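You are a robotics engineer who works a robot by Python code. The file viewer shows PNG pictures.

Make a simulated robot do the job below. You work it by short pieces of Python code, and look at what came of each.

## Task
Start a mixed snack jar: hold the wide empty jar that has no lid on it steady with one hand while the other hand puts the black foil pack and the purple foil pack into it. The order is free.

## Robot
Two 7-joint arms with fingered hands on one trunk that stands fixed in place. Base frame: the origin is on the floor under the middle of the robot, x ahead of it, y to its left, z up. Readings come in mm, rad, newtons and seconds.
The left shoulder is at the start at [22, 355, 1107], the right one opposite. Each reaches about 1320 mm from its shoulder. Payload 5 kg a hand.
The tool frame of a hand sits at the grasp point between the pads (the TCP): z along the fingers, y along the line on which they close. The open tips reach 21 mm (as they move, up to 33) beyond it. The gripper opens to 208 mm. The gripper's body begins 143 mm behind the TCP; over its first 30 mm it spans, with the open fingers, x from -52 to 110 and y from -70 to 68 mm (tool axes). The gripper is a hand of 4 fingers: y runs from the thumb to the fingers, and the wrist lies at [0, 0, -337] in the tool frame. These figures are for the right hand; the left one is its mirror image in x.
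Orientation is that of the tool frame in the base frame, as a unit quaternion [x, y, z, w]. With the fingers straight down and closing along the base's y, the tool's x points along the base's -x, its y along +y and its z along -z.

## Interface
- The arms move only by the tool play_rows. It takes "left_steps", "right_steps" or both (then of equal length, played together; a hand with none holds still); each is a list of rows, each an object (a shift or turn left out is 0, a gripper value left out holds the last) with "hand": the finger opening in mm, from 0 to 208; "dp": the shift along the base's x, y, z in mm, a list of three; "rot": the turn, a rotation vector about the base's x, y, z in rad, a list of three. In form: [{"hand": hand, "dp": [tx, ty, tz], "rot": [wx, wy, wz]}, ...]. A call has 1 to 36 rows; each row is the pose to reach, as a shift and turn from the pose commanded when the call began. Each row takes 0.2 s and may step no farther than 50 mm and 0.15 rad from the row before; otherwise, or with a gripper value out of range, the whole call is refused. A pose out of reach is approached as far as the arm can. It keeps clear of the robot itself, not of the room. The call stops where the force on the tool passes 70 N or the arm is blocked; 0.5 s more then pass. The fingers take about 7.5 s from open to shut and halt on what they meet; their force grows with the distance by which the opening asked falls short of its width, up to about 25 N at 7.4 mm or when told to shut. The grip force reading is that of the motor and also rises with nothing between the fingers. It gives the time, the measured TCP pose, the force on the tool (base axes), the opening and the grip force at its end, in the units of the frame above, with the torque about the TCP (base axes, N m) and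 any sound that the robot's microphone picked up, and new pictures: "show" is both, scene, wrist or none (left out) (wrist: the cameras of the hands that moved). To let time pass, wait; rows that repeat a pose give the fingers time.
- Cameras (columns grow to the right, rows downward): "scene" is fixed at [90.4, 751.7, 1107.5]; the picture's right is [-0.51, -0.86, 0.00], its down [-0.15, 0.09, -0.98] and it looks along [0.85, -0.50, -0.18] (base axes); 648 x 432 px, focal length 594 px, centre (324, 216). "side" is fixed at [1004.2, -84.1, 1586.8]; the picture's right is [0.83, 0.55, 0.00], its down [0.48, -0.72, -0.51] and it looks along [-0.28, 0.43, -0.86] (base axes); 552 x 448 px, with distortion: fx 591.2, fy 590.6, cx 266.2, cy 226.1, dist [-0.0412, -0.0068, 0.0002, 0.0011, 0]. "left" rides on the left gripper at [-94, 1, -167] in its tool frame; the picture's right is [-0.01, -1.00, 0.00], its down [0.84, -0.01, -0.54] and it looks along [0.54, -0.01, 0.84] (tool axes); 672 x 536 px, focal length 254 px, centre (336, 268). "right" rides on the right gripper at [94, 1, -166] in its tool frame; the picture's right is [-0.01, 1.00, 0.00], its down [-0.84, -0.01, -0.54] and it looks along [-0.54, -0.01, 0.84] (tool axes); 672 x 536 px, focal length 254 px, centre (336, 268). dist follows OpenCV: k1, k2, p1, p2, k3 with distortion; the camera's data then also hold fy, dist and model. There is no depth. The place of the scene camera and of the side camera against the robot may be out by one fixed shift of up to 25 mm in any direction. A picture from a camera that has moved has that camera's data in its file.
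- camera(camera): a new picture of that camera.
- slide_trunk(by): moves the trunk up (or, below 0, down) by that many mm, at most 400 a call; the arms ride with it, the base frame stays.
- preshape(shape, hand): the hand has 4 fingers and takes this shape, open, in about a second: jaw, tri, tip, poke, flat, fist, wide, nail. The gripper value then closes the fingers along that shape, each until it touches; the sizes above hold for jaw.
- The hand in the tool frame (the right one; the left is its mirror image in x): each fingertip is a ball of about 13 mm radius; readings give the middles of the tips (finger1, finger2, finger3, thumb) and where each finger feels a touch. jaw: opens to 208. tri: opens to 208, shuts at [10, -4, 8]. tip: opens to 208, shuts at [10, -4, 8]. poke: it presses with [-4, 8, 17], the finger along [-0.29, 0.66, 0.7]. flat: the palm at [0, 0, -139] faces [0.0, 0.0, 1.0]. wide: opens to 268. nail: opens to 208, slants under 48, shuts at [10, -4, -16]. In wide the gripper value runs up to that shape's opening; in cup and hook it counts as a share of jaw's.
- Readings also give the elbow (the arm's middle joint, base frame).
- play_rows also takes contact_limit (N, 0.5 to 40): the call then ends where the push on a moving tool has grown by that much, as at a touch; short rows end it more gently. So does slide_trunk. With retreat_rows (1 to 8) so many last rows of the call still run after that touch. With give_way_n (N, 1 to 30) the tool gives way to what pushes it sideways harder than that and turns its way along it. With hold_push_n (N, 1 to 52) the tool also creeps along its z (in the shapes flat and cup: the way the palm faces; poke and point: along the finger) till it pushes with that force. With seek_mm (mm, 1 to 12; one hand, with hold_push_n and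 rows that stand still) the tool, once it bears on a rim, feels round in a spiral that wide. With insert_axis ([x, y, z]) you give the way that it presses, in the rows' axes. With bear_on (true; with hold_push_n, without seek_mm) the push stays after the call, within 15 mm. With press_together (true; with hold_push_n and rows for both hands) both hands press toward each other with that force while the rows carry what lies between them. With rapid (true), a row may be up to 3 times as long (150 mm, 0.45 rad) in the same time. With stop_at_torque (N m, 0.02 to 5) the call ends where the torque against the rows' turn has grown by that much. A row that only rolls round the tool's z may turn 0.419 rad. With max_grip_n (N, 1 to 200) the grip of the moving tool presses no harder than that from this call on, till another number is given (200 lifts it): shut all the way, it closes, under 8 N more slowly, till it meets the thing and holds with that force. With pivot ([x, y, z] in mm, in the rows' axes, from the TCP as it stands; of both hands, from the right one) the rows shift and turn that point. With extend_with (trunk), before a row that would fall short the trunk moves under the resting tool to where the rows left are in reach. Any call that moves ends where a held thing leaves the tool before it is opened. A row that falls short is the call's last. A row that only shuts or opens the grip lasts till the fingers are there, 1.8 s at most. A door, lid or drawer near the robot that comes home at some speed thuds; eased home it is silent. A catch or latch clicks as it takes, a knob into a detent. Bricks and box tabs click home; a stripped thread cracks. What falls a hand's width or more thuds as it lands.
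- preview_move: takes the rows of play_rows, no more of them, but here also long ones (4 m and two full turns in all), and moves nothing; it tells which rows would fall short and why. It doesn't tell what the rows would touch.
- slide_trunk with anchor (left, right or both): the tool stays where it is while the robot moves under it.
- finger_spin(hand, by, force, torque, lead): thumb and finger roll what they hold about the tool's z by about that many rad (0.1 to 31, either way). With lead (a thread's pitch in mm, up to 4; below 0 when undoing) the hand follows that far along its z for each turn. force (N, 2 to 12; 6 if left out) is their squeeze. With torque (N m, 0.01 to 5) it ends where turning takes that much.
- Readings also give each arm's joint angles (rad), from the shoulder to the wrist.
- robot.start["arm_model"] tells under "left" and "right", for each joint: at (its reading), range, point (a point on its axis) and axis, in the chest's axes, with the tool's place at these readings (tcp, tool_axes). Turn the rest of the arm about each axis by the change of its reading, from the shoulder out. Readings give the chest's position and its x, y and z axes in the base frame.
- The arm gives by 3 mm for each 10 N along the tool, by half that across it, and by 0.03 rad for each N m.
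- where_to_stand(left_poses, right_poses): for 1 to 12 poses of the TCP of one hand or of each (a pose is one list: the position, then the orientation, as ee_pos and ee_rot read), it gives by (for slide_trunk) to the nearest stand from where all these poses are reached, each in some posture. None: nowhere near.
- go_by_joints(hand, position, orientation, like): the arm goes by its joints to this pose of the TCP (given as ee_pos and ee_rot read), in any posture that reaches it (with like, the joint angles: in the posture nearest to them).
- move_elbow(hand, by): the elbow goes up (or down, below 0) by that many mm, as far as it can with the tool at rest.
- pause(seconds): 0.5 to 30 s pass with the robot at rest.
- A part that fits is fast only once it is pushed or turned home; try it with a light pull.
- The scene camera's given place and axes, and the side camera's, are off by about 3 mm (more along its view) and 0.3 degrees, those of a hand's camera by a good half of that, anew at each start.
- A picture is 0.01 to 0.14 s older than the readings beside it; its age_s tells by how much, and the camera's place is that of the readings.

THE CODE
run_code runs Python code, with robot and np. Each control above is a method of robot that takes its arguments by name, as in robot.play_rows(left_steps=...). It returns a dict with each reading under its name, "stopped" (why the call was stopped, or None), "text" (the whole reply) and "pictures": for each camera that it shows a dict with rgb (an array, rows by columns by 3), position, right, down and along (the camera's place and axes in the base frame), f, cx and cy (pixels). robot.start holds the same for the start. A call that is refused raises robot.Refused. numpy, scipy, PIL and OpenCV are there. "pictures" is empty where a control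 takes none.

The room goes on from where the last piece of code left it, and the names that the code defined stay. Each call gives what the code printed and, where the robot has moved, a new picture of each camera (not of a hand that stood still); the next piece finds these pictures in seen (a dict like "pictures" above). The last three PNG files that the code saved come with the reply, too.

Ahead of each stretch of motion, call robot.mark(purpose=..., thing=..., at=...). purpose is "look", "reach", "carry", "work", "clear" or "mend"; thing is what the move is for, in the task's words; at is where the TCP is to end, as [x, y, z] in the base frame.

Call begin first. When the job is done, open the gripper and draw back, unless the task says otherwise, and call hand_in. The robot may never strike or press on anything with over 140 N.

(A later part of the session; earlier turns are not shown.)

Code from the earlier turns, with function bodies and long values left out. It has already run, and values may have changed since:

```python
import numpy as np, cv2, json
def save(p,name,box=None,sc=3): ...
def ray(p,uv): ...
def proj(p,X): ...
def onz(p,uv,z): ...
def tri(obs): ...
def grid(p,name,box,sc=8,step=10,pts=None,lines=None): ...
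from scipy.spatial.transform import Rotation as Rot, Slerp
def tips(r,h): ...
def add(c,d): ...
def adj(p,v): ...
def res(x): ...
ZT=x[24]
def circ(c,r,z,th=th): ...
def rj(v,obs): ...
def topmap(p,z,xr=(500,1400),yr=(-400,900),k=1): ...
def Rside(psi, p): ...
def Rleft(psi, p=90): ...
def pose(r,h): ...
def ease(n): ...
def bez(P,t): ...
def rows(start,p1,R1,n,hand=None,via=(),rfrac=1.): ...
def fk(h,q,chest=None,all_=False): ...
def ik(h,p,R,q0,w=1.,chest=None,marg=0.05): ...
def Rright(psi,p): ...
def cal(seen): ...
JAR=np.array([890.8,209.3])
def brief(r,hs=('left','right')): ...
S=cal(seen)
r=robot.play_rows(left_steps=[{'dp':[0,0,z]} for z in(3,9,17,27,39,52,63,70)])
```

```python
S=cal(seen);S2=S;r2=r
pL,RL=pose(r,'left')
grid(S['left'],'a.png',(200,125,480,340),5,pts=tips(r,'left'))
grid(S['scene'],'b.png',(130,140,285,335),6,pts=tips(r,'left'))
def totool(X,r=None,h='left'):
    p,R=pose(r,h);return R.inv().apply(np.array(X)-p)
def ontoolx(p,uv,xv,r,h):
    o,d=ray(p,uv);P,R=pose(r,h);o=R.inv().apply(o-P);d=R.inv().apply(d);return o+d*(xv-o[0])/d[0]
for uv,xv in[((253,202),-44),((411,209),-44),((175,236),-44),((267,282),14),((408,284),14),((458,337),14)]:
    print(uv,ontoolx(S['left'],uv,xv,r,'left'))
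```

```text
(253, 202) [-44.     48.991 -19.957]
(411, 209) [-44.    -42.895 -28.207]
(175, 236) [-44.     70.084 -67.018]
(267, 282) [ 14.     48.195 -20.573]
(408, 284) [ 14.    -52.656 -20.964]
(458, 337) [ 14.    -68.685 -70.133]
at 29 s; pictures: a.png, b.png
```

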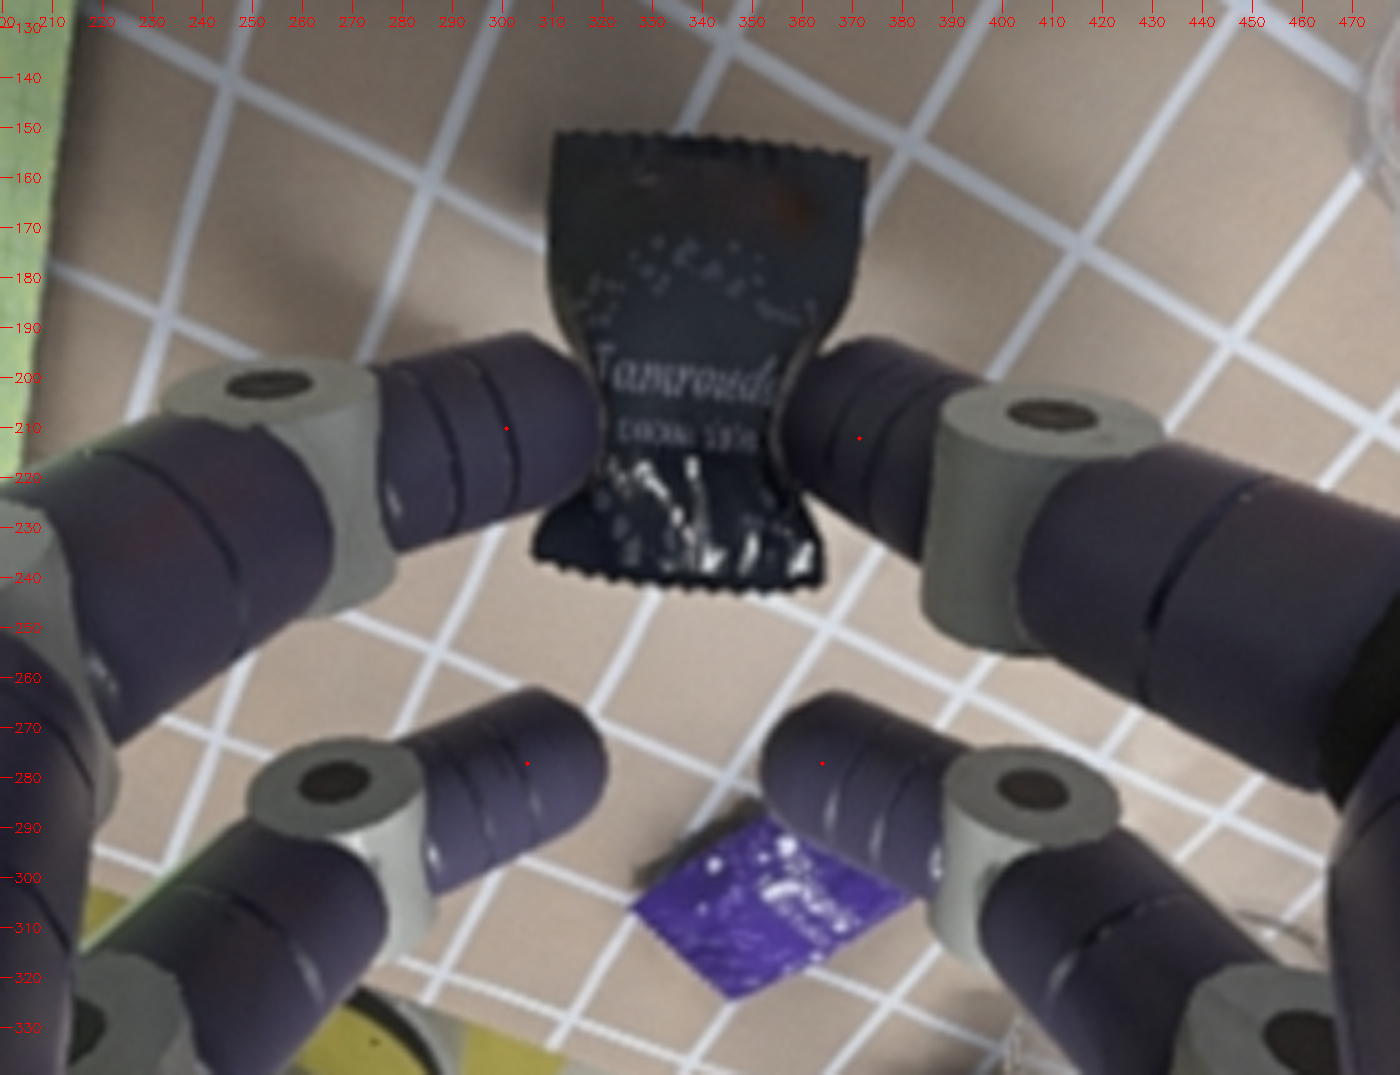

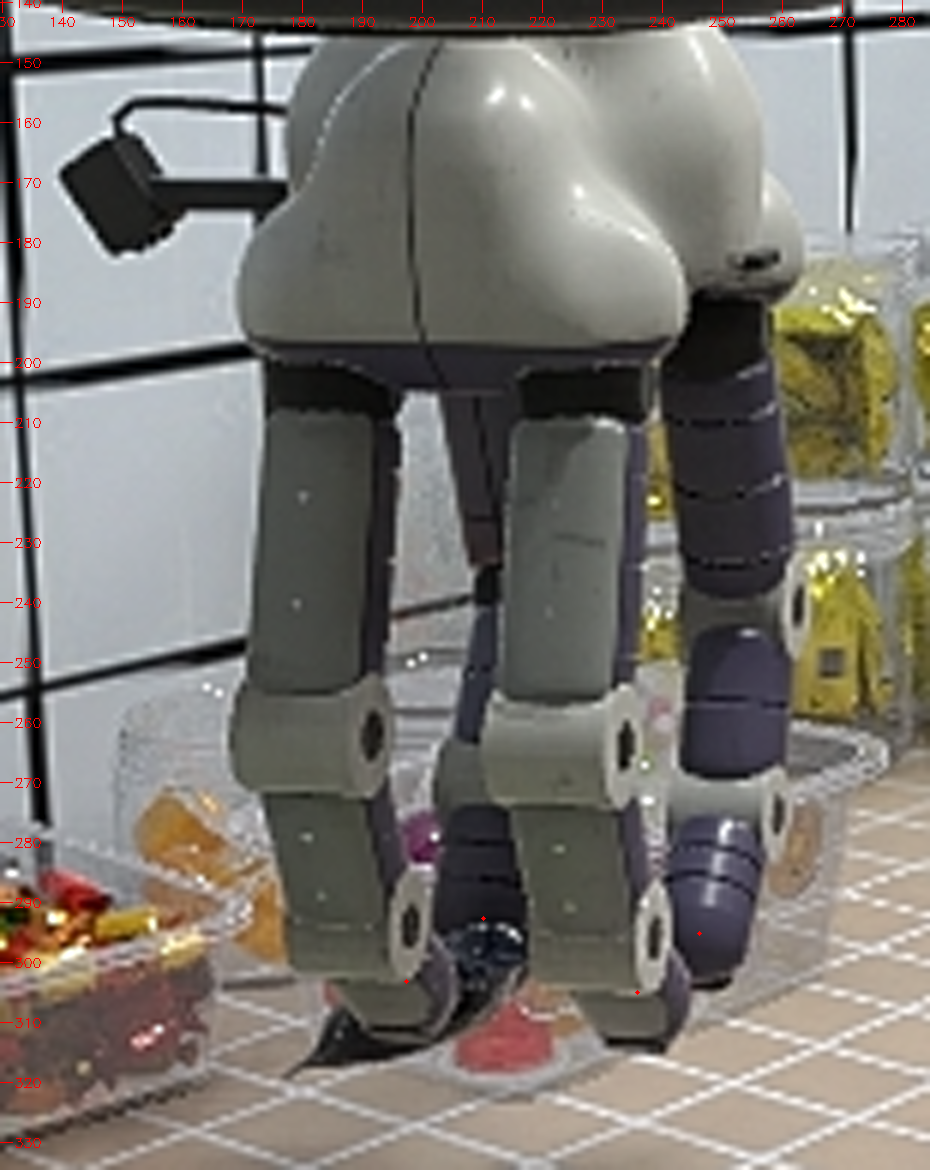

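```python
X,e=tri([(S['left'],(310.5,150.5)),(S['scene'],(177,319))]);print(totool(X,r),e)
def fingers(yt):
    yd=np.interp(yt,[25,45,58,83],[49,65,75,93]);zd=np.interp(yt,[25,58],[-20,-24])
    ym=np.interp(yt,[25,58],[69,84]);zm=np.interp(yt,[25,58],[-68,-74])
    a=np.array([yt,8.5]);b=np.array([yd,zd]);u=(a-b)/np.linalg.norm(a-b)
    nodes=[(*(a+5*u),13),(*a,13.5),(*(b+14*u),14),(*b,18),(ym,zm,19),(45,-140,19)]
    out=[]
    for n0,n1 in zip(nodes[:-1],nodes[1:]):
        for t in np.linspace(0,1,7):
            y,z,rad=np.array(n0)*(1-t)+np.array(n1)*t
            for sx in(-1,1):
                for sy in(-1,1): out.append([29*sx,y*sy,z,rad])
    return np.array(out)
def place(F,p,R): return np.c_[R.apply(F[:,:3])+p,F[:,3]]
RF=place(fingers(58),*pose(r,'right'))
ZR=820.5
def clear(p,R,yt):
    F=place(fingers(yt),p,R)
    rad=np.linalg.norm(F[:,:2]-JAR,axis=1)
    dj=np.hypot(np.maximum(0,np.abs(rad-48)-2),np.maximum(0,F[:,2]-ZR))-F[:,3]
    dh=np.linalg.norm(F[:,None,:3]-RF[None,:,:3],axis=2)-F[:,None,3]-RF[None,:,3]
    return round(dj.min(),1),round(dh.min(),1)
PIN=np.array([-29,0,8.5])
def relpose(psi,t,back,h):
    R=Rleft(psi,90+t);u=np.array([np.cos(np.radians(psi)),np.sin(np.radians(psi)),0])
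    return np.r_[JAR,ZR+h]-back*u-R.apply(PIN),R
for psi in(10,30,50,72,100,120):
    for t in(10,20,30):
        p,R=relpose(psi,t,2,14)
        q,e=ik('left',p,R,np.array(r['left_joint angles']))
        print(psi,t,[clear(*relpose(psi,t,2,h),37) for h in(10,14,18)],q.round(2),round(e,1))
```

```text
[-64.493  18.793  36.35 ] [0.1, 0.1]
10 10 [(np.float64(-0.2), np.float64(-9.3)), (np.float64(2.5), np.float64(-6.2)), (np.float64(5.3), np.float64(-3.1))] [ 1.65  0.28 -1.54  0.92 -1.42  1.77 -0.74] 0.0
10 20 [(np.float64(-0.1), np.float64(-0.7)), (np.float64(2.6), np.float64(2.5)), (np.float64(5.4), np.float64(5.9))] [ 1.63  0.11 -1.53  0.5  -1.39  1.93 -0.95] 0.0
10 30 [(np.float64(-0.1), np.float64(4.6)), (np.float64(2.7), np.float64(6.7)), (np.float64(5.6), np.float64(8.6))] [ 1.71 -0.06 -2.52  0.21 -0.42  1.96 -1.18] 27.3
30 10 [(np.float64(-0.2), np.float64(-16.0)), (np.float64(2.5), np.float64(-13.1)), (np.float64(5.3), np.float64(-10.5))] [ 1.64  0.31 -1.53  0.94 -1.39  1.72 -0.39] 0.0
30 20 [(np.float64(-0.1), np.float64(-7.9)), (np.float64(2.6), np.float64(-4.9)), (np.float64(5.4), np.float64(-1.8))] [ 1.62  0.2  -1.49  0.64 -1.32  1.85 -0.55] 0.0
30 30 [(np.float64(-0.1), np.float64(-0.8)), (np.float64(2.7), np.float64(1.8)), (np.float64(5.6), np.float64(4.7))] [ 1.66 -0.   -2.02  0.16 -0.77  1.96 -0.83] 11.3
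50 10 [(np.float64(-0.2), np.float64(-8.7)), (np.float64(2.5), np.float64(-6.7)), (np.float64(5.3), np.float64(-4.9))] [ 1.64  0.33 -1.53  0.98 -1.38  1.66 -0.03] 0.0
50 20 [(np.float64(-0.1), np.float64(-2.8)), (np.float64(2.6), np.float64(-0.8)), (np.float64(5.4), np.float64(1.3))] [ 1.61  0.3  -1.47  0.8  -1.28  1.73 -0.15] 0.0
50 30 [(np.float64(-0.1), np.float64(-0.1)), (np.float64(2.7), np.float64(3.1)), (np.float64(5.6), np.float64(6.4))] [ 1.58  0.22 -1.4   0.54 -1.21  1.84 -0.29] 0.0
72 10 [(np.float64(-0.2), np.float64(-5.6)), (np.float64(2.5), np.float64(-3.1)), (np.float64(5.3), np.float64(-0.9))] [ 1.65  0.36 -1.54  1.03 -1.38  1.59  0.37] 0.0
72 20 [(np.float64(-0.1), np.float64(3.7)), (np.float64(2.6), np.float64(5.4)), (np.float64(5.4), np.float64(6.5))] [ 1.61  0.4  -1.48  0.97 -1.27  1.58  0.28] 0.0
72 30 [(np.float64(-0.1), np.float64(3.8)), (np.float64(2.7), np.float64(6.6)), (np.float64(5.6), np.float64(9.3))] [ 1.56  0.42 -1.41  0.9  -1.16  1.58  0.19] 0.0
100 10 [(np.float64(-0.2), np.float64(-12.3)), (np.float64(2.5), np.float64(-10.5)), (np.float64(5.3), np.float64(-8.3))] [ 1.65  0.39 -1.55  1.1  -1.42  1.51  0.89] 0.0
100 20 [(np.float64(-0.1), np.float64(-6.3)), (np.float64(2.6), np.float64(-4.1)), (np.float64(5.4), np.float64(-1.5))] [ 1.62  0.49 -1.51  1.17 -1.34  1.4   0.85] 0.0
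100 30 [(np.float64(-0.1), np.float64(-0.5)), (np.float64(2.7), np.float64(2.5)), (np.float64(5.6), np.float64(5.7))] [ 1.57  0.58 -1.46  1.23 -1.25  1.29  0.78] 0.0
120 10 [(np.float64(-0.2), np.float64(-16.3)), (np.float64(2.5), np.float64(-13.4)), (np.float64(5.3), np.float64(-10.2))] [ 1.66  0.4  -1.56  1.14 -1.47  1.47  1.26] 0.0
120 20 [(np.float64(-0.1), np.float64(-7.5)), (np.float64(2.6), np.float64(-4.1)), (np.float64(5.4), np.float64(-0.5))] [ 1.62  0.53 -1.51  1.28 -1.46  1.32  1.27] 0.0
120 30 [(np.float64(-0.1), np.float64(1.8)), (np.float64(2.7), np.float64(4.2)), (np.float64(5.6), np.float64(6.5))] [ 1.57  0.64 -1.47  1.4  -1.44  1.16  1.26] 0.0
at 29 s; pictures: none, as the robot has not moved
```

```python
pR,RR=relpose(72,30,-2,17)
hov=pR+[0,0,48]
st=pose(r,'left')
ll=rows(st,hov,RR,20,hand=27,via=[st[0]+[0,-15,75],hov+[3,50,22]],rfrac=.9)
print(pR,min(clear(st[0]+d['dp'],Rot.from_rotvec(d['rot'])*st[1],25)[1] for d in ll))
for d in ll[8::2]:
    R=Rot.from_rotvec(d['rot'])*st[1];print((st[0]+d['dp']+R.apply([-64,0,37])).round())
pv=robot.preview_move(left_steps=ll+[dict(ll[-1],dp=(pR-st[0]).tolist())])['text'];print(pv)
assert 'every row is in reach' in pv
robot.mark(purpose="carry",thing="black foil pack",at=pR.round().tolist())
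r=robot.play_rows(left_steps=ll)
brief(r)
S=cal(r['pictures']) if r['pictures'] else None
```

```text
[884.97  191.359 859.361] 44.6
[920. 398. 848.]
[913. 347. 855.]
[906. 298. 855.]
[900. 260. 852.]
[897. 237. 847.]
[896. 228. 844.]
every row is in reach
left fingertips at the last pose, as now bent (base frame): [[868.0, 219.0, 839.0], [852.0, 171.0, 867.0], [900.0, 155.0, 868.0], [916.0, 203.0, 839.0]]
stopped None
time_s: 33.0
left_ee_pos: [884.8, 191.0, 907.6]
left_ee_rot: [-0.568, 0.782, -0.15, -0.207]
left_contact_force: [0.4, -0.4, -1.0]
left_ft_torque: [0.04, -0.02, 0.01]
left_finger_gap: 27.5
left_finger_force: 0.0
left_shape: tip
left_fingertips: [[-28.8, 25.9, 9.0], [29.3, 26.4, 8.8], [29.6, -26.1, 9.1], [-29.0, -27.4, 8.2]]
left_joint angles: [1.604, 0.405, -1.382, 0.874, -1.168, 1.646, 0.209]
left_elbow: [503.3, 522.7, 1126.7]
right_ee_pos: [888.9, 204.2, 786.7]
right_ee_rot: [-0.499, 0.685, 0.312, 0.43]
right_contact_force: [-0.7, -0.8, -0.1]
right_ft_torque: [-0.02, 0.0, 0.0]
right_finger_gap: 90.1
right_finger_force: 9.8
right_shape: jaw
right_fingertips: [[28.4, 58.1, 8.0], [-29.1, 57.5, 8.0], [-28.7, -56.9, 8.4], [29.3, -56.6, 8.2]]
right_touch: [[28.0, 48.0, 10.2], [-28.3, 48.1, 6.4], [-28.0, -47.4, 5.7], [28.5, -47.4, 9.8]]
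right_joint angles: [1.14, 0.232, -1.201, 1.255, -1.536, 0.639, 0.984]
right_elbow: [484.5, -438.1, 905.3]
at 33 s; pictures: scene, left, side
```

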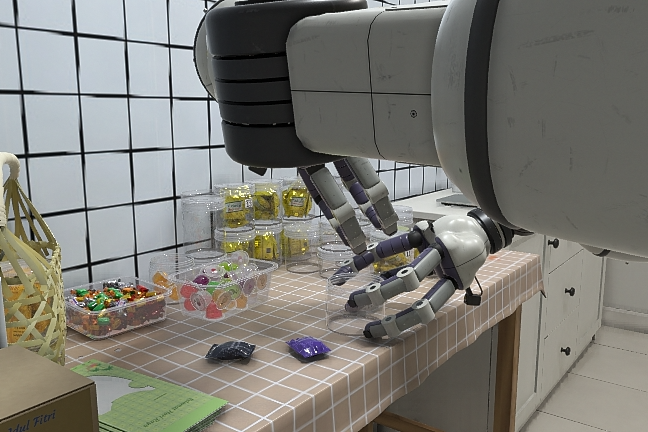

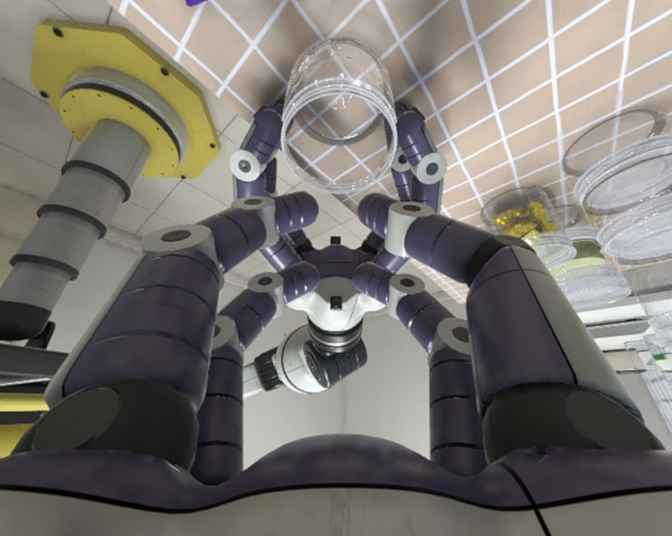

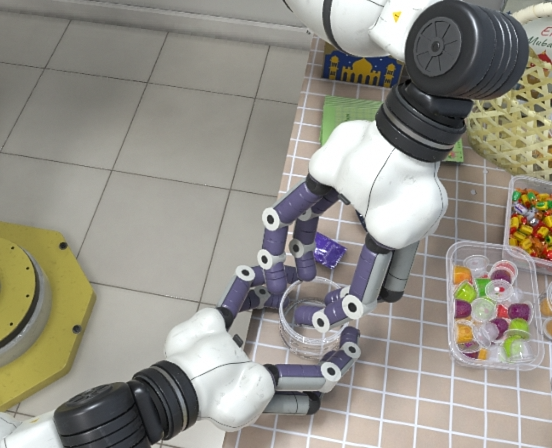

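```python
S=cal(seen)
grid(S['scene'],'a.png',(190,320,340,375),10)
rc=robot.camera(camera='right')['pictures']['right']
grid(rc,'b.png',(250,160,450,330),6)
```

```text
at 33 s; pictures: a.png, b.png
```

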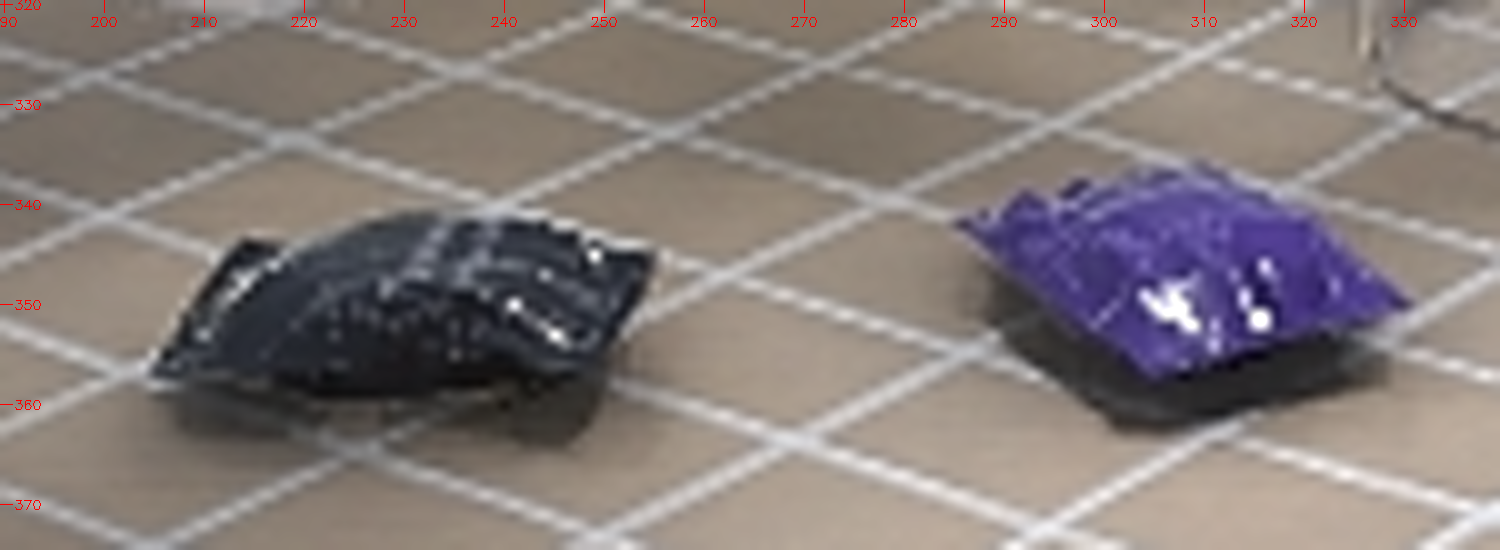

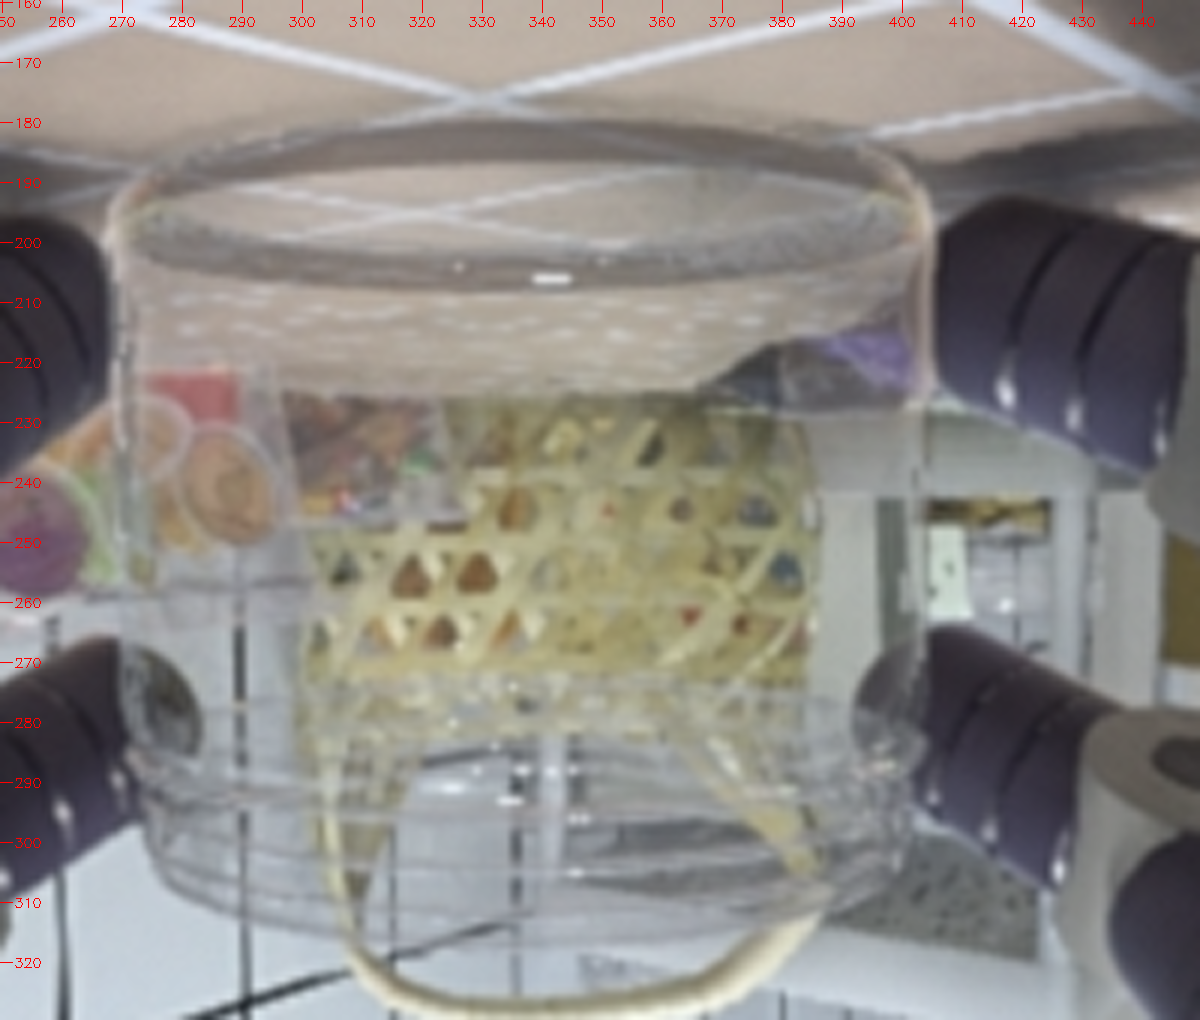

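```python
B3=np.array([onz(S['scene'],uv,748.7) for uv in[(247,356.5),(204.3,357.2),(213.7,343.7),(255.5,345)]])
d=B3[1]-B3[0]+B3[2]-B3[3];az=np.degrees(np.arctan2(d[1],d[0]));c3=B3.mean(0)
print(B3,c3,az,[np.linalg.norm(B3[i]-B3[i-1]).round(1) for i in range(4)])
RB=Rleft(az,98)
pin=np.r_[c3[:2],ZT+17.5]
gB=pin-RB.apply(PIN);preB=gB+[0,0,55]
st=pose(r,'left')
ll=rows(st,preB,RB,17,hand=57,via=[st[0]+[0,60,12],preB+[0,-10,70]])
print(gB,min(min(clear(st[0]+d['dp'],Rot.from_rotvec(d['rot'])*st[1],41)) for d in ll))
pv=robot.preview_move(left_steps=ll)['text'];assert 'every row is in reach' in pv
robot.mark(purpose="mend",thing="black foil pack",at=gB.round().tolist())
r=robot.play_rows(left_steps=ll)
brief(r,('left',))
```

```text
[[849.276 424.303 748.7  ]
 [878.709 478.475 748.7  ]
 [919.443 449.244 748.7  ]
 [881.964 396.284 748.7  ]] [882.348 437.077 748.7  ] 58.01194192028183 [np.float64(43.1), np.float64(61.7), np.float64(50.1), np.float64(64.9)]
[867.762 413.723 768.034] 38.6
stopped None
time_s: 36.8
left_ee_pos: [866.5, 414.0, 823.6]
left_ee_rot: [-0.484, 0.872, -0.036, -0.063]
left_contact_force: [-0.3, -0.6, -1.0]
left_ft_torque: [-0.05, 0.05, -0.04]
left_finger_gap: 57.4
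left_finger_force: 0.1
left_shape: tip
left_fingertips: [[-28.8, 40.4, 9.5], [29.4, 40.8, 8.1], [29.3, -41.3, 9.2], [-29.4, -41.0, 8.1]]
left_joint angles: [1.632, 0.632, -1.55, 1.084, -1.412, 1.649, -0.093]
left_elbow: [454.7, 626.4, 1124.3]
at 37 s; pictures: scene, left, side
```

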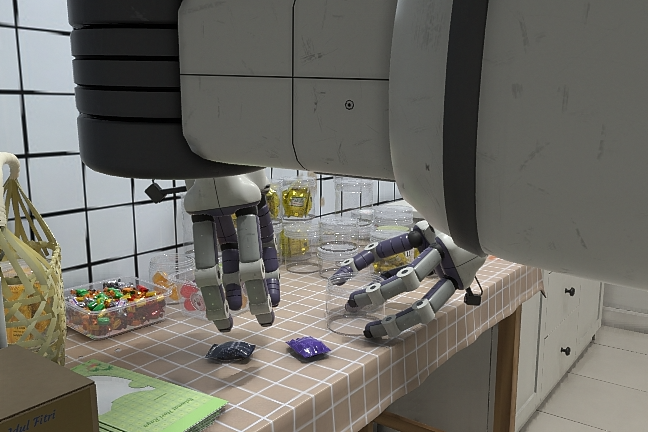

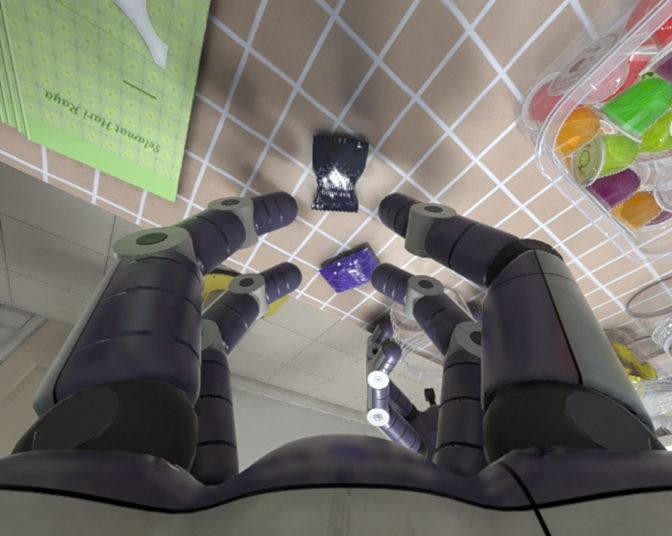

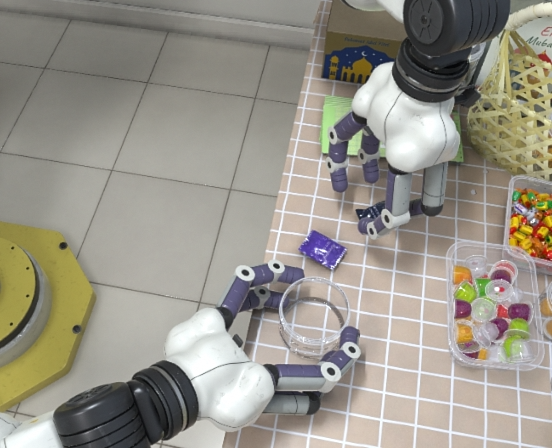

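```python
S=cal(seen)
grid(S['left'],'a.png',(290,120,400,230),9,pts=B3)
```

```text
at 37 s; pictures: a.png
```

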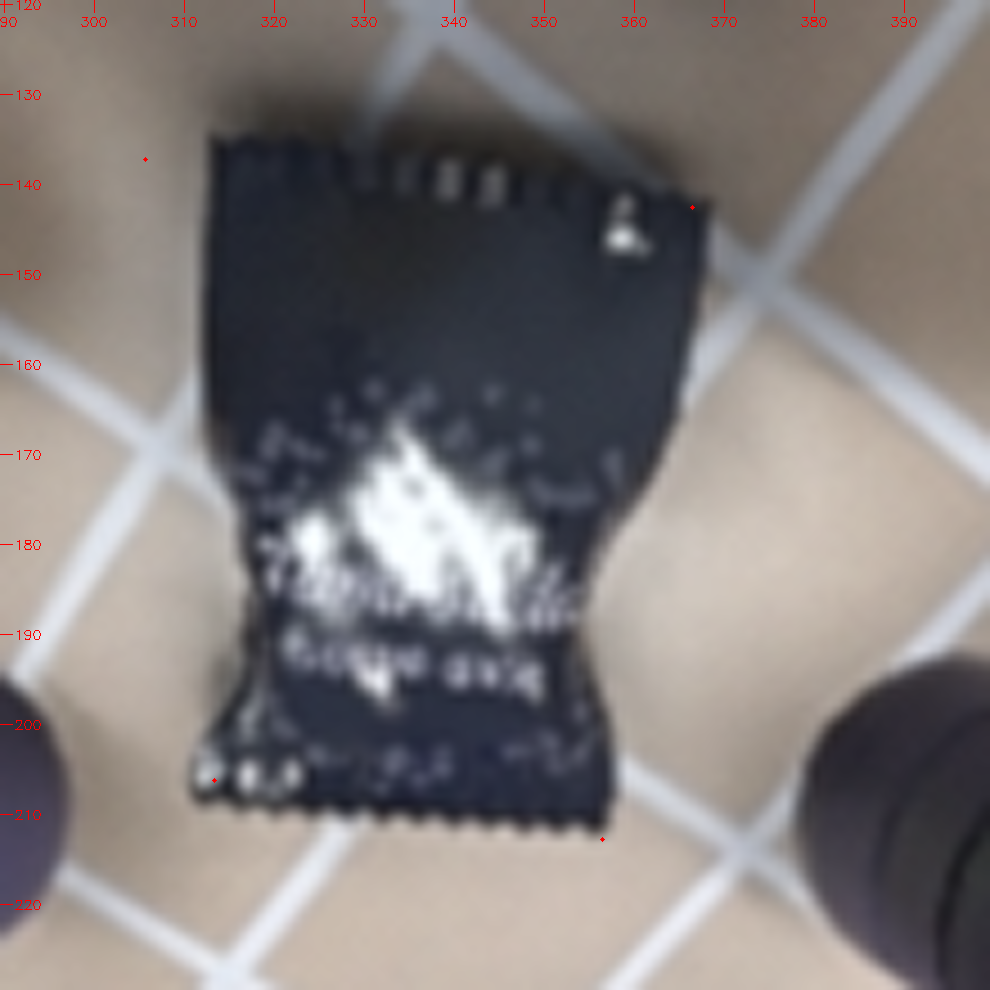

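```python
B4=np.array([tri([(S['left'],a),(S['scene'],b)])[0] for a,b in zip([(310.7,208.8),(312.7,134.3),(369,142),(357.3,212)],[(247,356.5),(204.3,357.2),(213.7,343.7),(255.5,345)])])
d=B4[1]-B4[0]+B4[2]-B4[3];az=np.degrees(np.arctan2(d[1],d[0]));c4=B4.mean(0);print(B4,c4,az)
cmd=(preB,RB)
RB=Rleft(az,98)
u=np.array([np.cos(np.radians(az)),np.sin(np.radians(az)),0])
gB=np.r_[c4[:2],ZT+19]-1.5*u-RB.apply(PIN+[0,-.4,0])
robot.mark(purpose="mend",thing="black foil pack",at=gB.round().tolist())
r=robot.play_rows(left_steps=rows(cmd,gB,RB,8,hand=52,via=[gB+[0,0,25]]))
brief(r,('left',))
assert r['stopped'] is None
r=robot.play_rows(left_steps=[{'hand':0.}]*3,max_grip_n=5,hold_push_n=2.5)
brief(r,('left',));print(tips(r,'left'))
```

```text
[[846.286 424.808 750.363]
 [884.288 476.783 746.16 ]
 [921.422 448.455 747.865]
 [882.888 396.119 748.181]] [883.721 436.541 748.142] 53.73148710499323
stopped None
time_s: 38.8
left_ee_pos: [866.4, 413.2, 770.0]
left_ee_rot: [-0.45, 0.89, -0.03, -0.063]
left_contact_force: [0.2, 0.0, -0.5]
left_ft_torque: [-0.05, -0.02, 0.03]
left_finger_gap: 53.3
left_finger_force: 0.1
left_shape: tip
left_fingertips: [[-29.0, 38.8, 8.1], [29.5, 39.3, 7.1], [28.9, -39.0, 7.9], [-28.7, -37.9, 8.0]]
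left_joint angles: [1.578, 0.625, -1.562, 1.082, -1.438, 1.607, -0.178]
left_elbow: [457.3, 621.9, 1099.7]
stopped None
time_s: 42.1
left_ee_pos: [866.6, 412.7, 768.5]
left_ee_rot: [-0.45, 0.89, -0.029, -0.063]
left_contact_force: [-1.7, 0.9, 2.6]
left_mean force: [-0.21, 0.39, 2.0]
left_ft_torque: [0.07, 0.01, 0.01]
left_finger_gap: 0.0
left_finger_force: 4.7
left_shape: tip
left_fingertips: [[-29.6, 13.4, 9.4], [28.9, 10.9, 9.5], [29.0, -9.8, 9.1], [-28.7, -14.4, 8.8]]
left_touch: [[-37.0, 12.6, 23.8], -, -, -]
left_joint angles: [1.576, 0.625, -1.562, 1.084, -1.44, 1.606, -0.175]
left_elbow: [456.4, 620.5, 1101.2]
[[872.372 443.244 755.164]
 [840.047 395.078 763.144]
 [856.689 382.765 763.449]
 [894.278 426.103 755.742]]
at 42 s; pictures: scene, left, side
```

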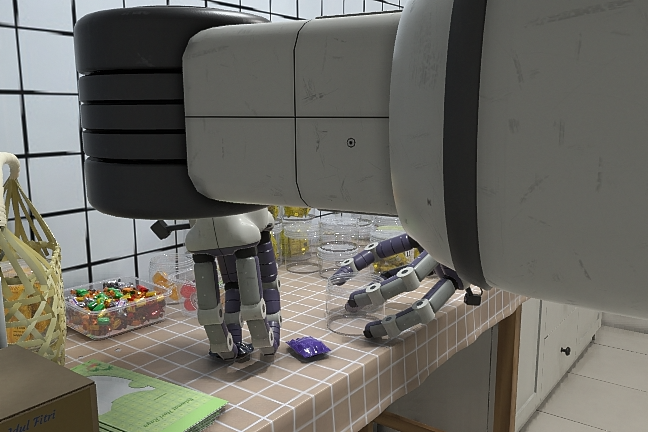

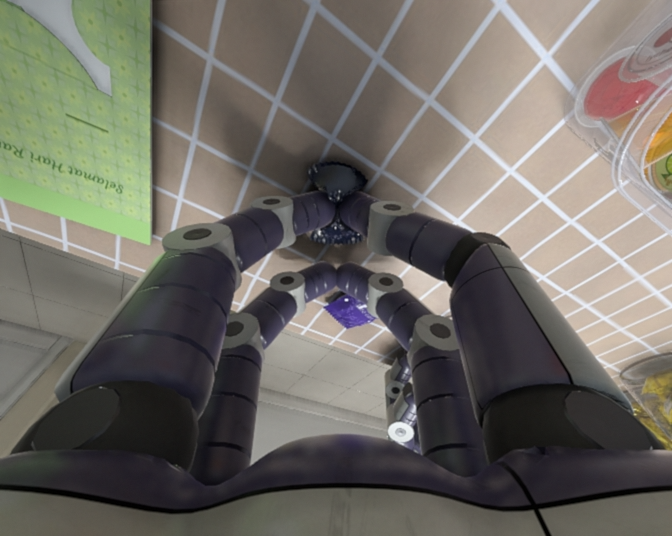

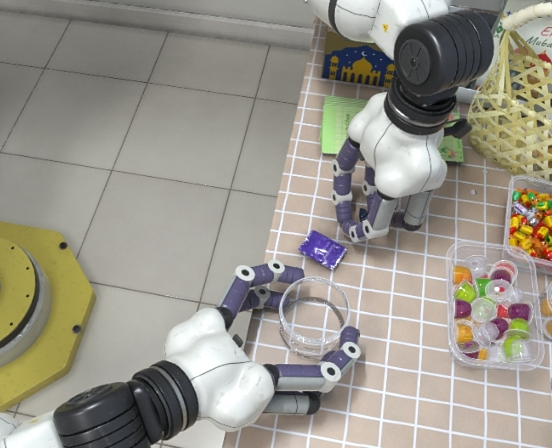

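```python
S=cal(seen)
grid(S['left'],'a.png',(270,145,410,300),7,pts=tips(r,'left'))
grid(S['scene'],'b.png',(195,295,305,375),10)
```

```text
at 42 s; pictures: a.png, b.png
```

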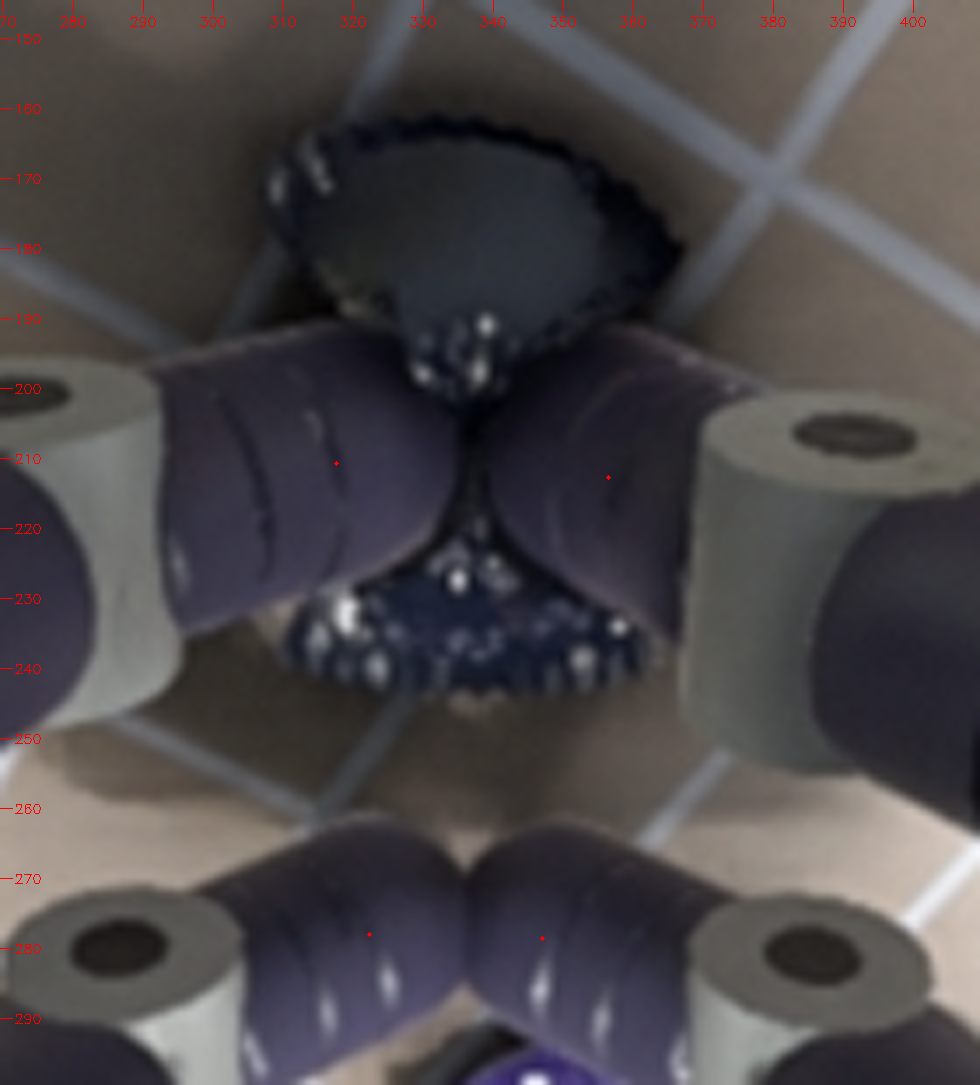

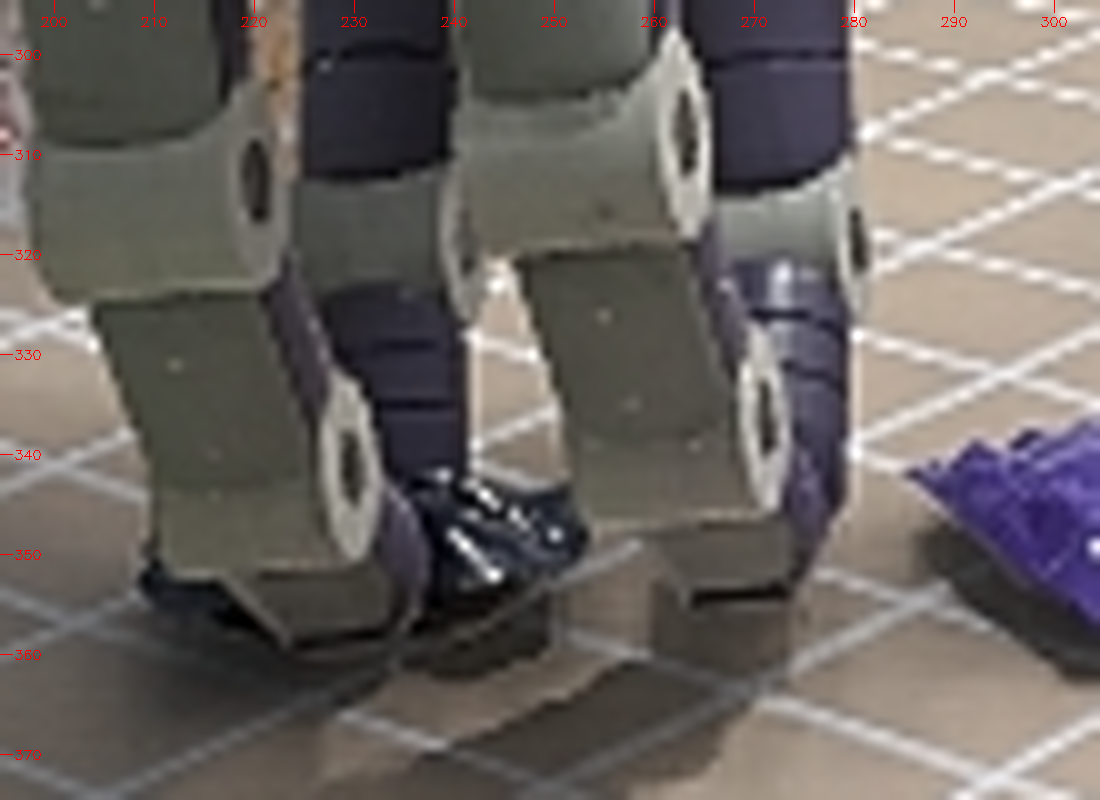

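```python
robot.mark(purpose="carry",thing="black foil pack",at=pR.round().tolist())
r=robot.play_rows(left_steps=[{'dp':[0,0,z]} for z in(4,11,19,29,40,49,55)])
brief(r,('left',))
```

```text
stopped None
time_s: 44.0
left_ee_pos: [865.9, 412.4, 823.3]
left_ee_rot: [-0.45, 0.89, -0.03, -0.064]
left_contact_force: [-0.4, 0.1, 0.4]
left_ft_torque: [-0.03, 0.0, -0.02]
left_finger_gap: 0.0
left_finger_force: 2.9
left_shape: tip
left_fingertips: [[-29.6, 13.4, 9.4], [28.9, 10.9, 9.5], [28.4, -11.1, 9.9], [-29.9, -14.4, 9.2]]
left_joint angles: [1.628, 0.623, -1.543, 1.075, -1.424, 1.669, -0.171]
left_elbow: [457.7, 619.5, 1125.6]
at 44 s; pictures: scene, left, side
```

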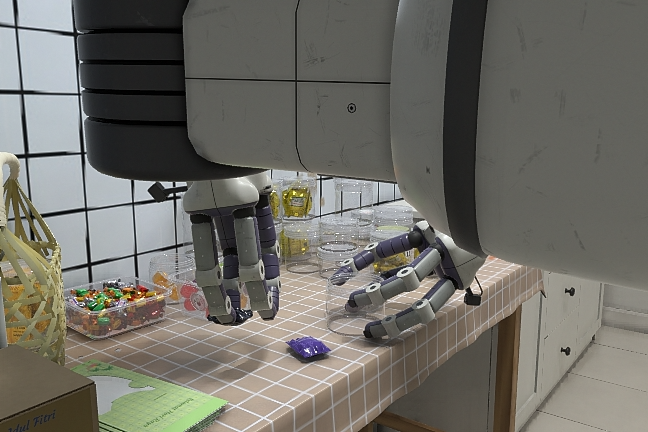

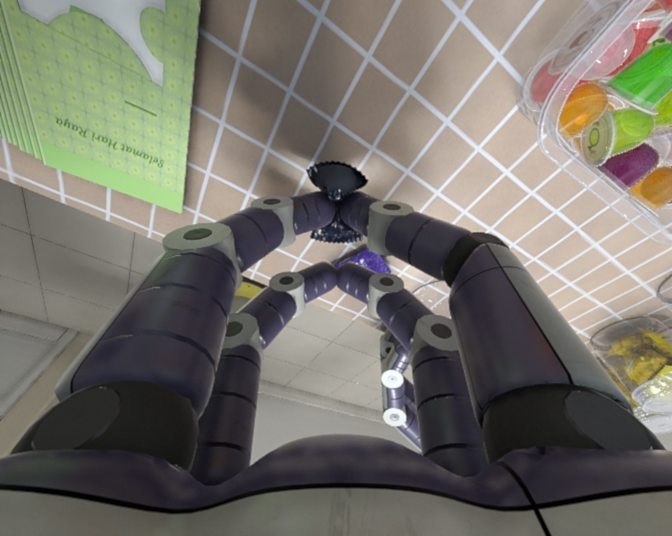

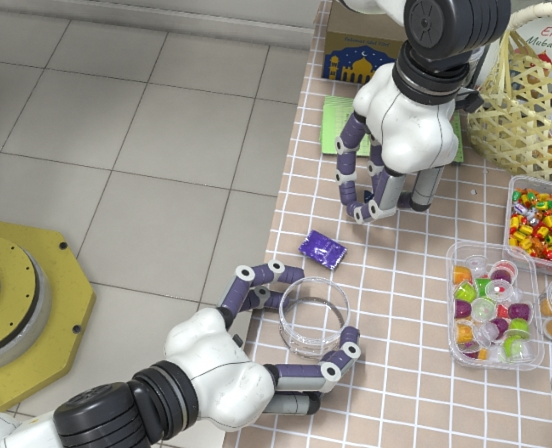

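```python
for t in(25,30,35,40):
    for back in(-3,-7):
        print(t,back,[(h,*map(float,clear(*relpose(72,t,back,h),27))) for h in(-6,-2,2,6,10)])
pR,RR=relpose(72,35,-6,2)
hov=pR+[0,0,48]
st=pose(r,'left')
ll=rows(st,hov,RR,19,via=[st[0]+[0,-10,75],hov+[0,50,25]],rfrac=.9)
print(pR,min(min(clear(st[0]+d['dp'],Rot.from_rotvec(d['rot'])*st[1],25)) for d in ll))
for d in ll[8::2]:
    R=Rot.from_rotvec(d['rot'])*st[1];print((st[0]+d['dp']+R.apply([-60,0,25])).round())
pv=robot.preview_move(left_steps=ll+[dict(ll[-1],dp=(pR-st[0]).tolist())])['text']
assert 'every row is in reach' in pv
robot.mark(purpose="carry",thing="black foil pack",at=pR.round().tolist())
r=robot.play_rows(left_steps=ll)
brief(r)
```

```text
25 -3 [(-6, -4.5, -1.4), (-2, -1.7, 1.9), (2, 1.2, 4.9), (6, 4.1, 7.6), (10, 6.9, 10.4)]
25 -7 [(-6, -5.1, -0.9), (-2, -2.4, 1.9), (2, 0.5, 4.7), (6, 3.4, 7.4), (10, 6.3, 10.3)]
30 -3 [(-6, -5.1, -1.9), (-2, -2.2, 1.4), (2, 0.8, 4.5), (6, 3.8, 7.3), (10, 6.7, 10.1)]
30 -7 [(-6, -5.8, -1.4), (-2, -3.0, 1.5), (2, 0.1, 4.3), (6, 3.1, 7.2), (10, 6.0, 10.0)]
35 -3 [(-6, -5.9, -2.6), (-2, -2.7, 0.8), (2, 0.4, 4.0), (6, 3.3, 6.9), (10, 6.4, 9.8)]
35 -7 [(-6, -6.6, -2.0), (-2, -3.6, 1.0), (2, -0.4, 3.9), (6, 2.7, 6.9), (10, 5.7, 9.7)]
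40 -3 [(-6, -6.7, -3.4), (-2, -3.3, 0.0), (2, -0.3, 3.4), (6, 2.9, 6.4), (10, 6.1, 9.4)]
40 -7 [(-6, -7.5, -2.7), (-2, -4.3, 0.4), (2, -1.0, 3.4), (6, 2.2, 6.4), (10, 5.4, 9.4)]
[886.82  197.05  846.097] 39.6
[896. 371. 847.]
[897. 325. 853.]
[898. 283. 852.]
[898. 252. 847.]
[898. 235. 841.]
[898. 230. 839.]
stopped None
time_s: 49.1
left_ee_pos: [886.6, 196.1, 894.5]
left_ee_rot: [-0.56, 0.772, -0.176, -0.242]
left_contact_force: [-0.2, 0.2, -0.5]
left_ft_torque: [0.05, 0.01, 0.0]
left_finger_gap: 0.0
left_finger_force: 2.8
left_shape: tip
left_fingertips: [[-28.7, 12.5, 8.5], [28.9, 10.9, 9.5], [28.4, -11.1, 9.9], [-29.9, -14.4, 9.2]]
left_joint angles: [1.571, 0.414, -1.353, 0.826, -1.115, 1.646, 0.155]
left_elbow: [503.3, 526.2, 1105.8]
right_ee_pos: [889.0, 204.2, 786.6]
right_ee_rot: [-0.499, 0.685, 0.312, 0.43]
right_contact_force: [-0.5, -0.6, 0.9]
right_ft_torque: [0.0, 0.0, 0.0]
right_finger_gap: 90.1
right_finger_force: 10.2
right_shape: jaw
right_fingertips: [[28.4, 58.1, 8.0], [-29.1, 57.5, 8.0], [-28.7, -56.9, 8.4], [29.3, -56.6, 8.2]]
right_touch: [[28.8, 47.6, 9.9], [-28.1, 48.4, 6.2], [-28.0, -46.8, 5.5], [28.5, -47.4, 9.6]]
right_joint angles: [1.147, 0.234, -1.201, 1.258, -1.539, 0.642, 0.993]
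right_elbow: [486.8, -438.7, 906.0]
at 49 s; pictures: scene, left, side
```

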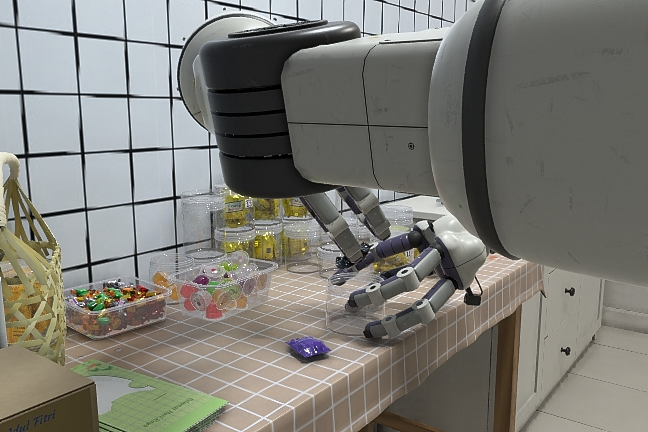

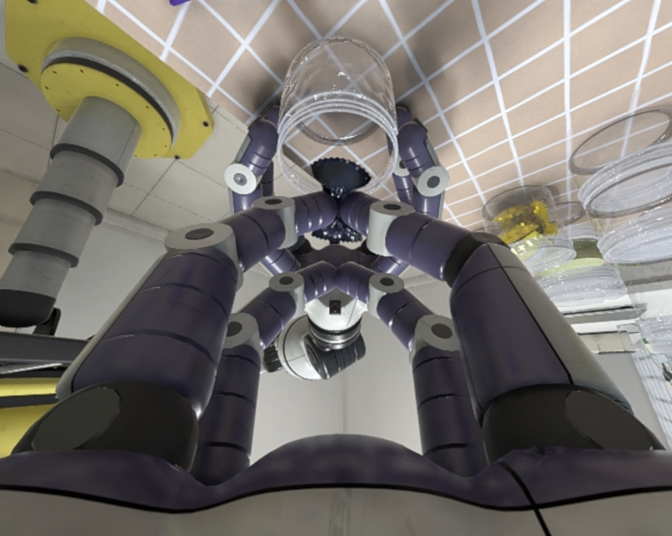

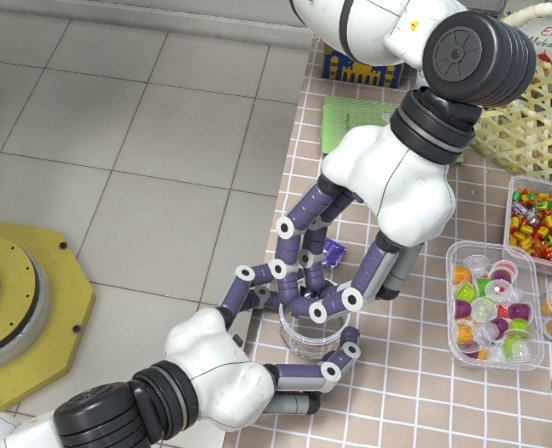

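```python
pR,RR=relpose(72,35,-5,6)
robot.mark(purpose="carry",thing="black foil pack",at=pR.round().tolist())
r=robot.play_rows(left_steps=rows((hov,RR),pR,RR,8))
brief(r,('left',));print(r['right_contact_force'])
if r['stopped'] is None and r['left_finger_force']>1.5:
    robot.mark(purpose="clear",thing="black foil pack",at=pR.round().tolist())
    r=robot.play_rows(left_steps=[{'hand':32.}])
    brief(r)
```

```text
stopped None
time_s: 51.1
left_ee_pos: [887.5, 195.5, 850.5]
left_ee_rot: [-0.56, 0.772, -0.176, -0.242]
left_contact_force: [-1.0, -0.1, 0.4]
left_ft_torque: [0.02, 0.01, 0.01]
left_finger_gap: 0.0
left_finger_force: 2.8
left_shape: tip
left_fingertips: [[-28.7, 12.5, 8.5], [28.9, 10.9, 9.5], [28.4, -11.1, 9.9], [-29.9, -14.4, 9.2]]
left_joint angles: [1.522, 0.421, -1.36, 0.841, -1.129, 1.604, 0.134]
left_elbow: [498.8, 532.4, 1079.0]
[-0.8, -0.9, -0.1]
stopped None
time_s: 52.1
left_ee_pos: [887.5, 195.7, 850.7]
left_ee_rot: [-0.56, 0.772, -0.176, -0.242]
left_contact_force: [0.5, -0.2, 0.3]
left_mean force: [0.12, 0.23, 0.43]
left_ft_torque: [0.04, 0.02, 0.0]
left_finger_gap: 31.6
left_finger_force: 0.1
left_shape: tip
left_fingertips: [[-28.6, 28.2, 8.6], [28.4, 27.4, 7.6], [29.3, -28.3, 8.2], [-29.3, -28.9, 8.3]]
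left_touch: [[-36.2, 43.5, 7.7], -, -, -]
left_joint angles: [1.524, 0.422, -1.36, 0.841, -1.129, 1.604, 0.134]
left_elbow: [498.8, 532.4, 1079.0]
right_ee_pos: [888.8, 204.3, 786.5]
right_ee_rot: [-0.5, 0.685, 0.311, 0.43]
right_contact_force: [0.7, -1.0, 0.1]
right_mean force: [0.02, 0.19, 0.13]
right_ft_torque: [-0.04, -0.03, 0.03]
right_finger_gap: 90.1
right_finger_force: 9.9
right_shape: jaw
right_fingertips: [[28.4, 58.1, 8.0], [-29.1, 57.5, 8.0], [-28.7, -56.9, 8.4], [29.3, -56.6, 8.2]]
right_touch: [[28.0, 48.5, 9.9], [-28.3, 48.5, 6.0], [-27.7, -47.7, 5.5], [29.0, -47.3, 10.5]]
right_joint angles: [1.147, 0.234, -1.201, 1.26, -1.539, 0.642, 0.993]
right_elbow: [486.8, -438.7, 906.0]
at 52 s; pictures: scene, left, side
```

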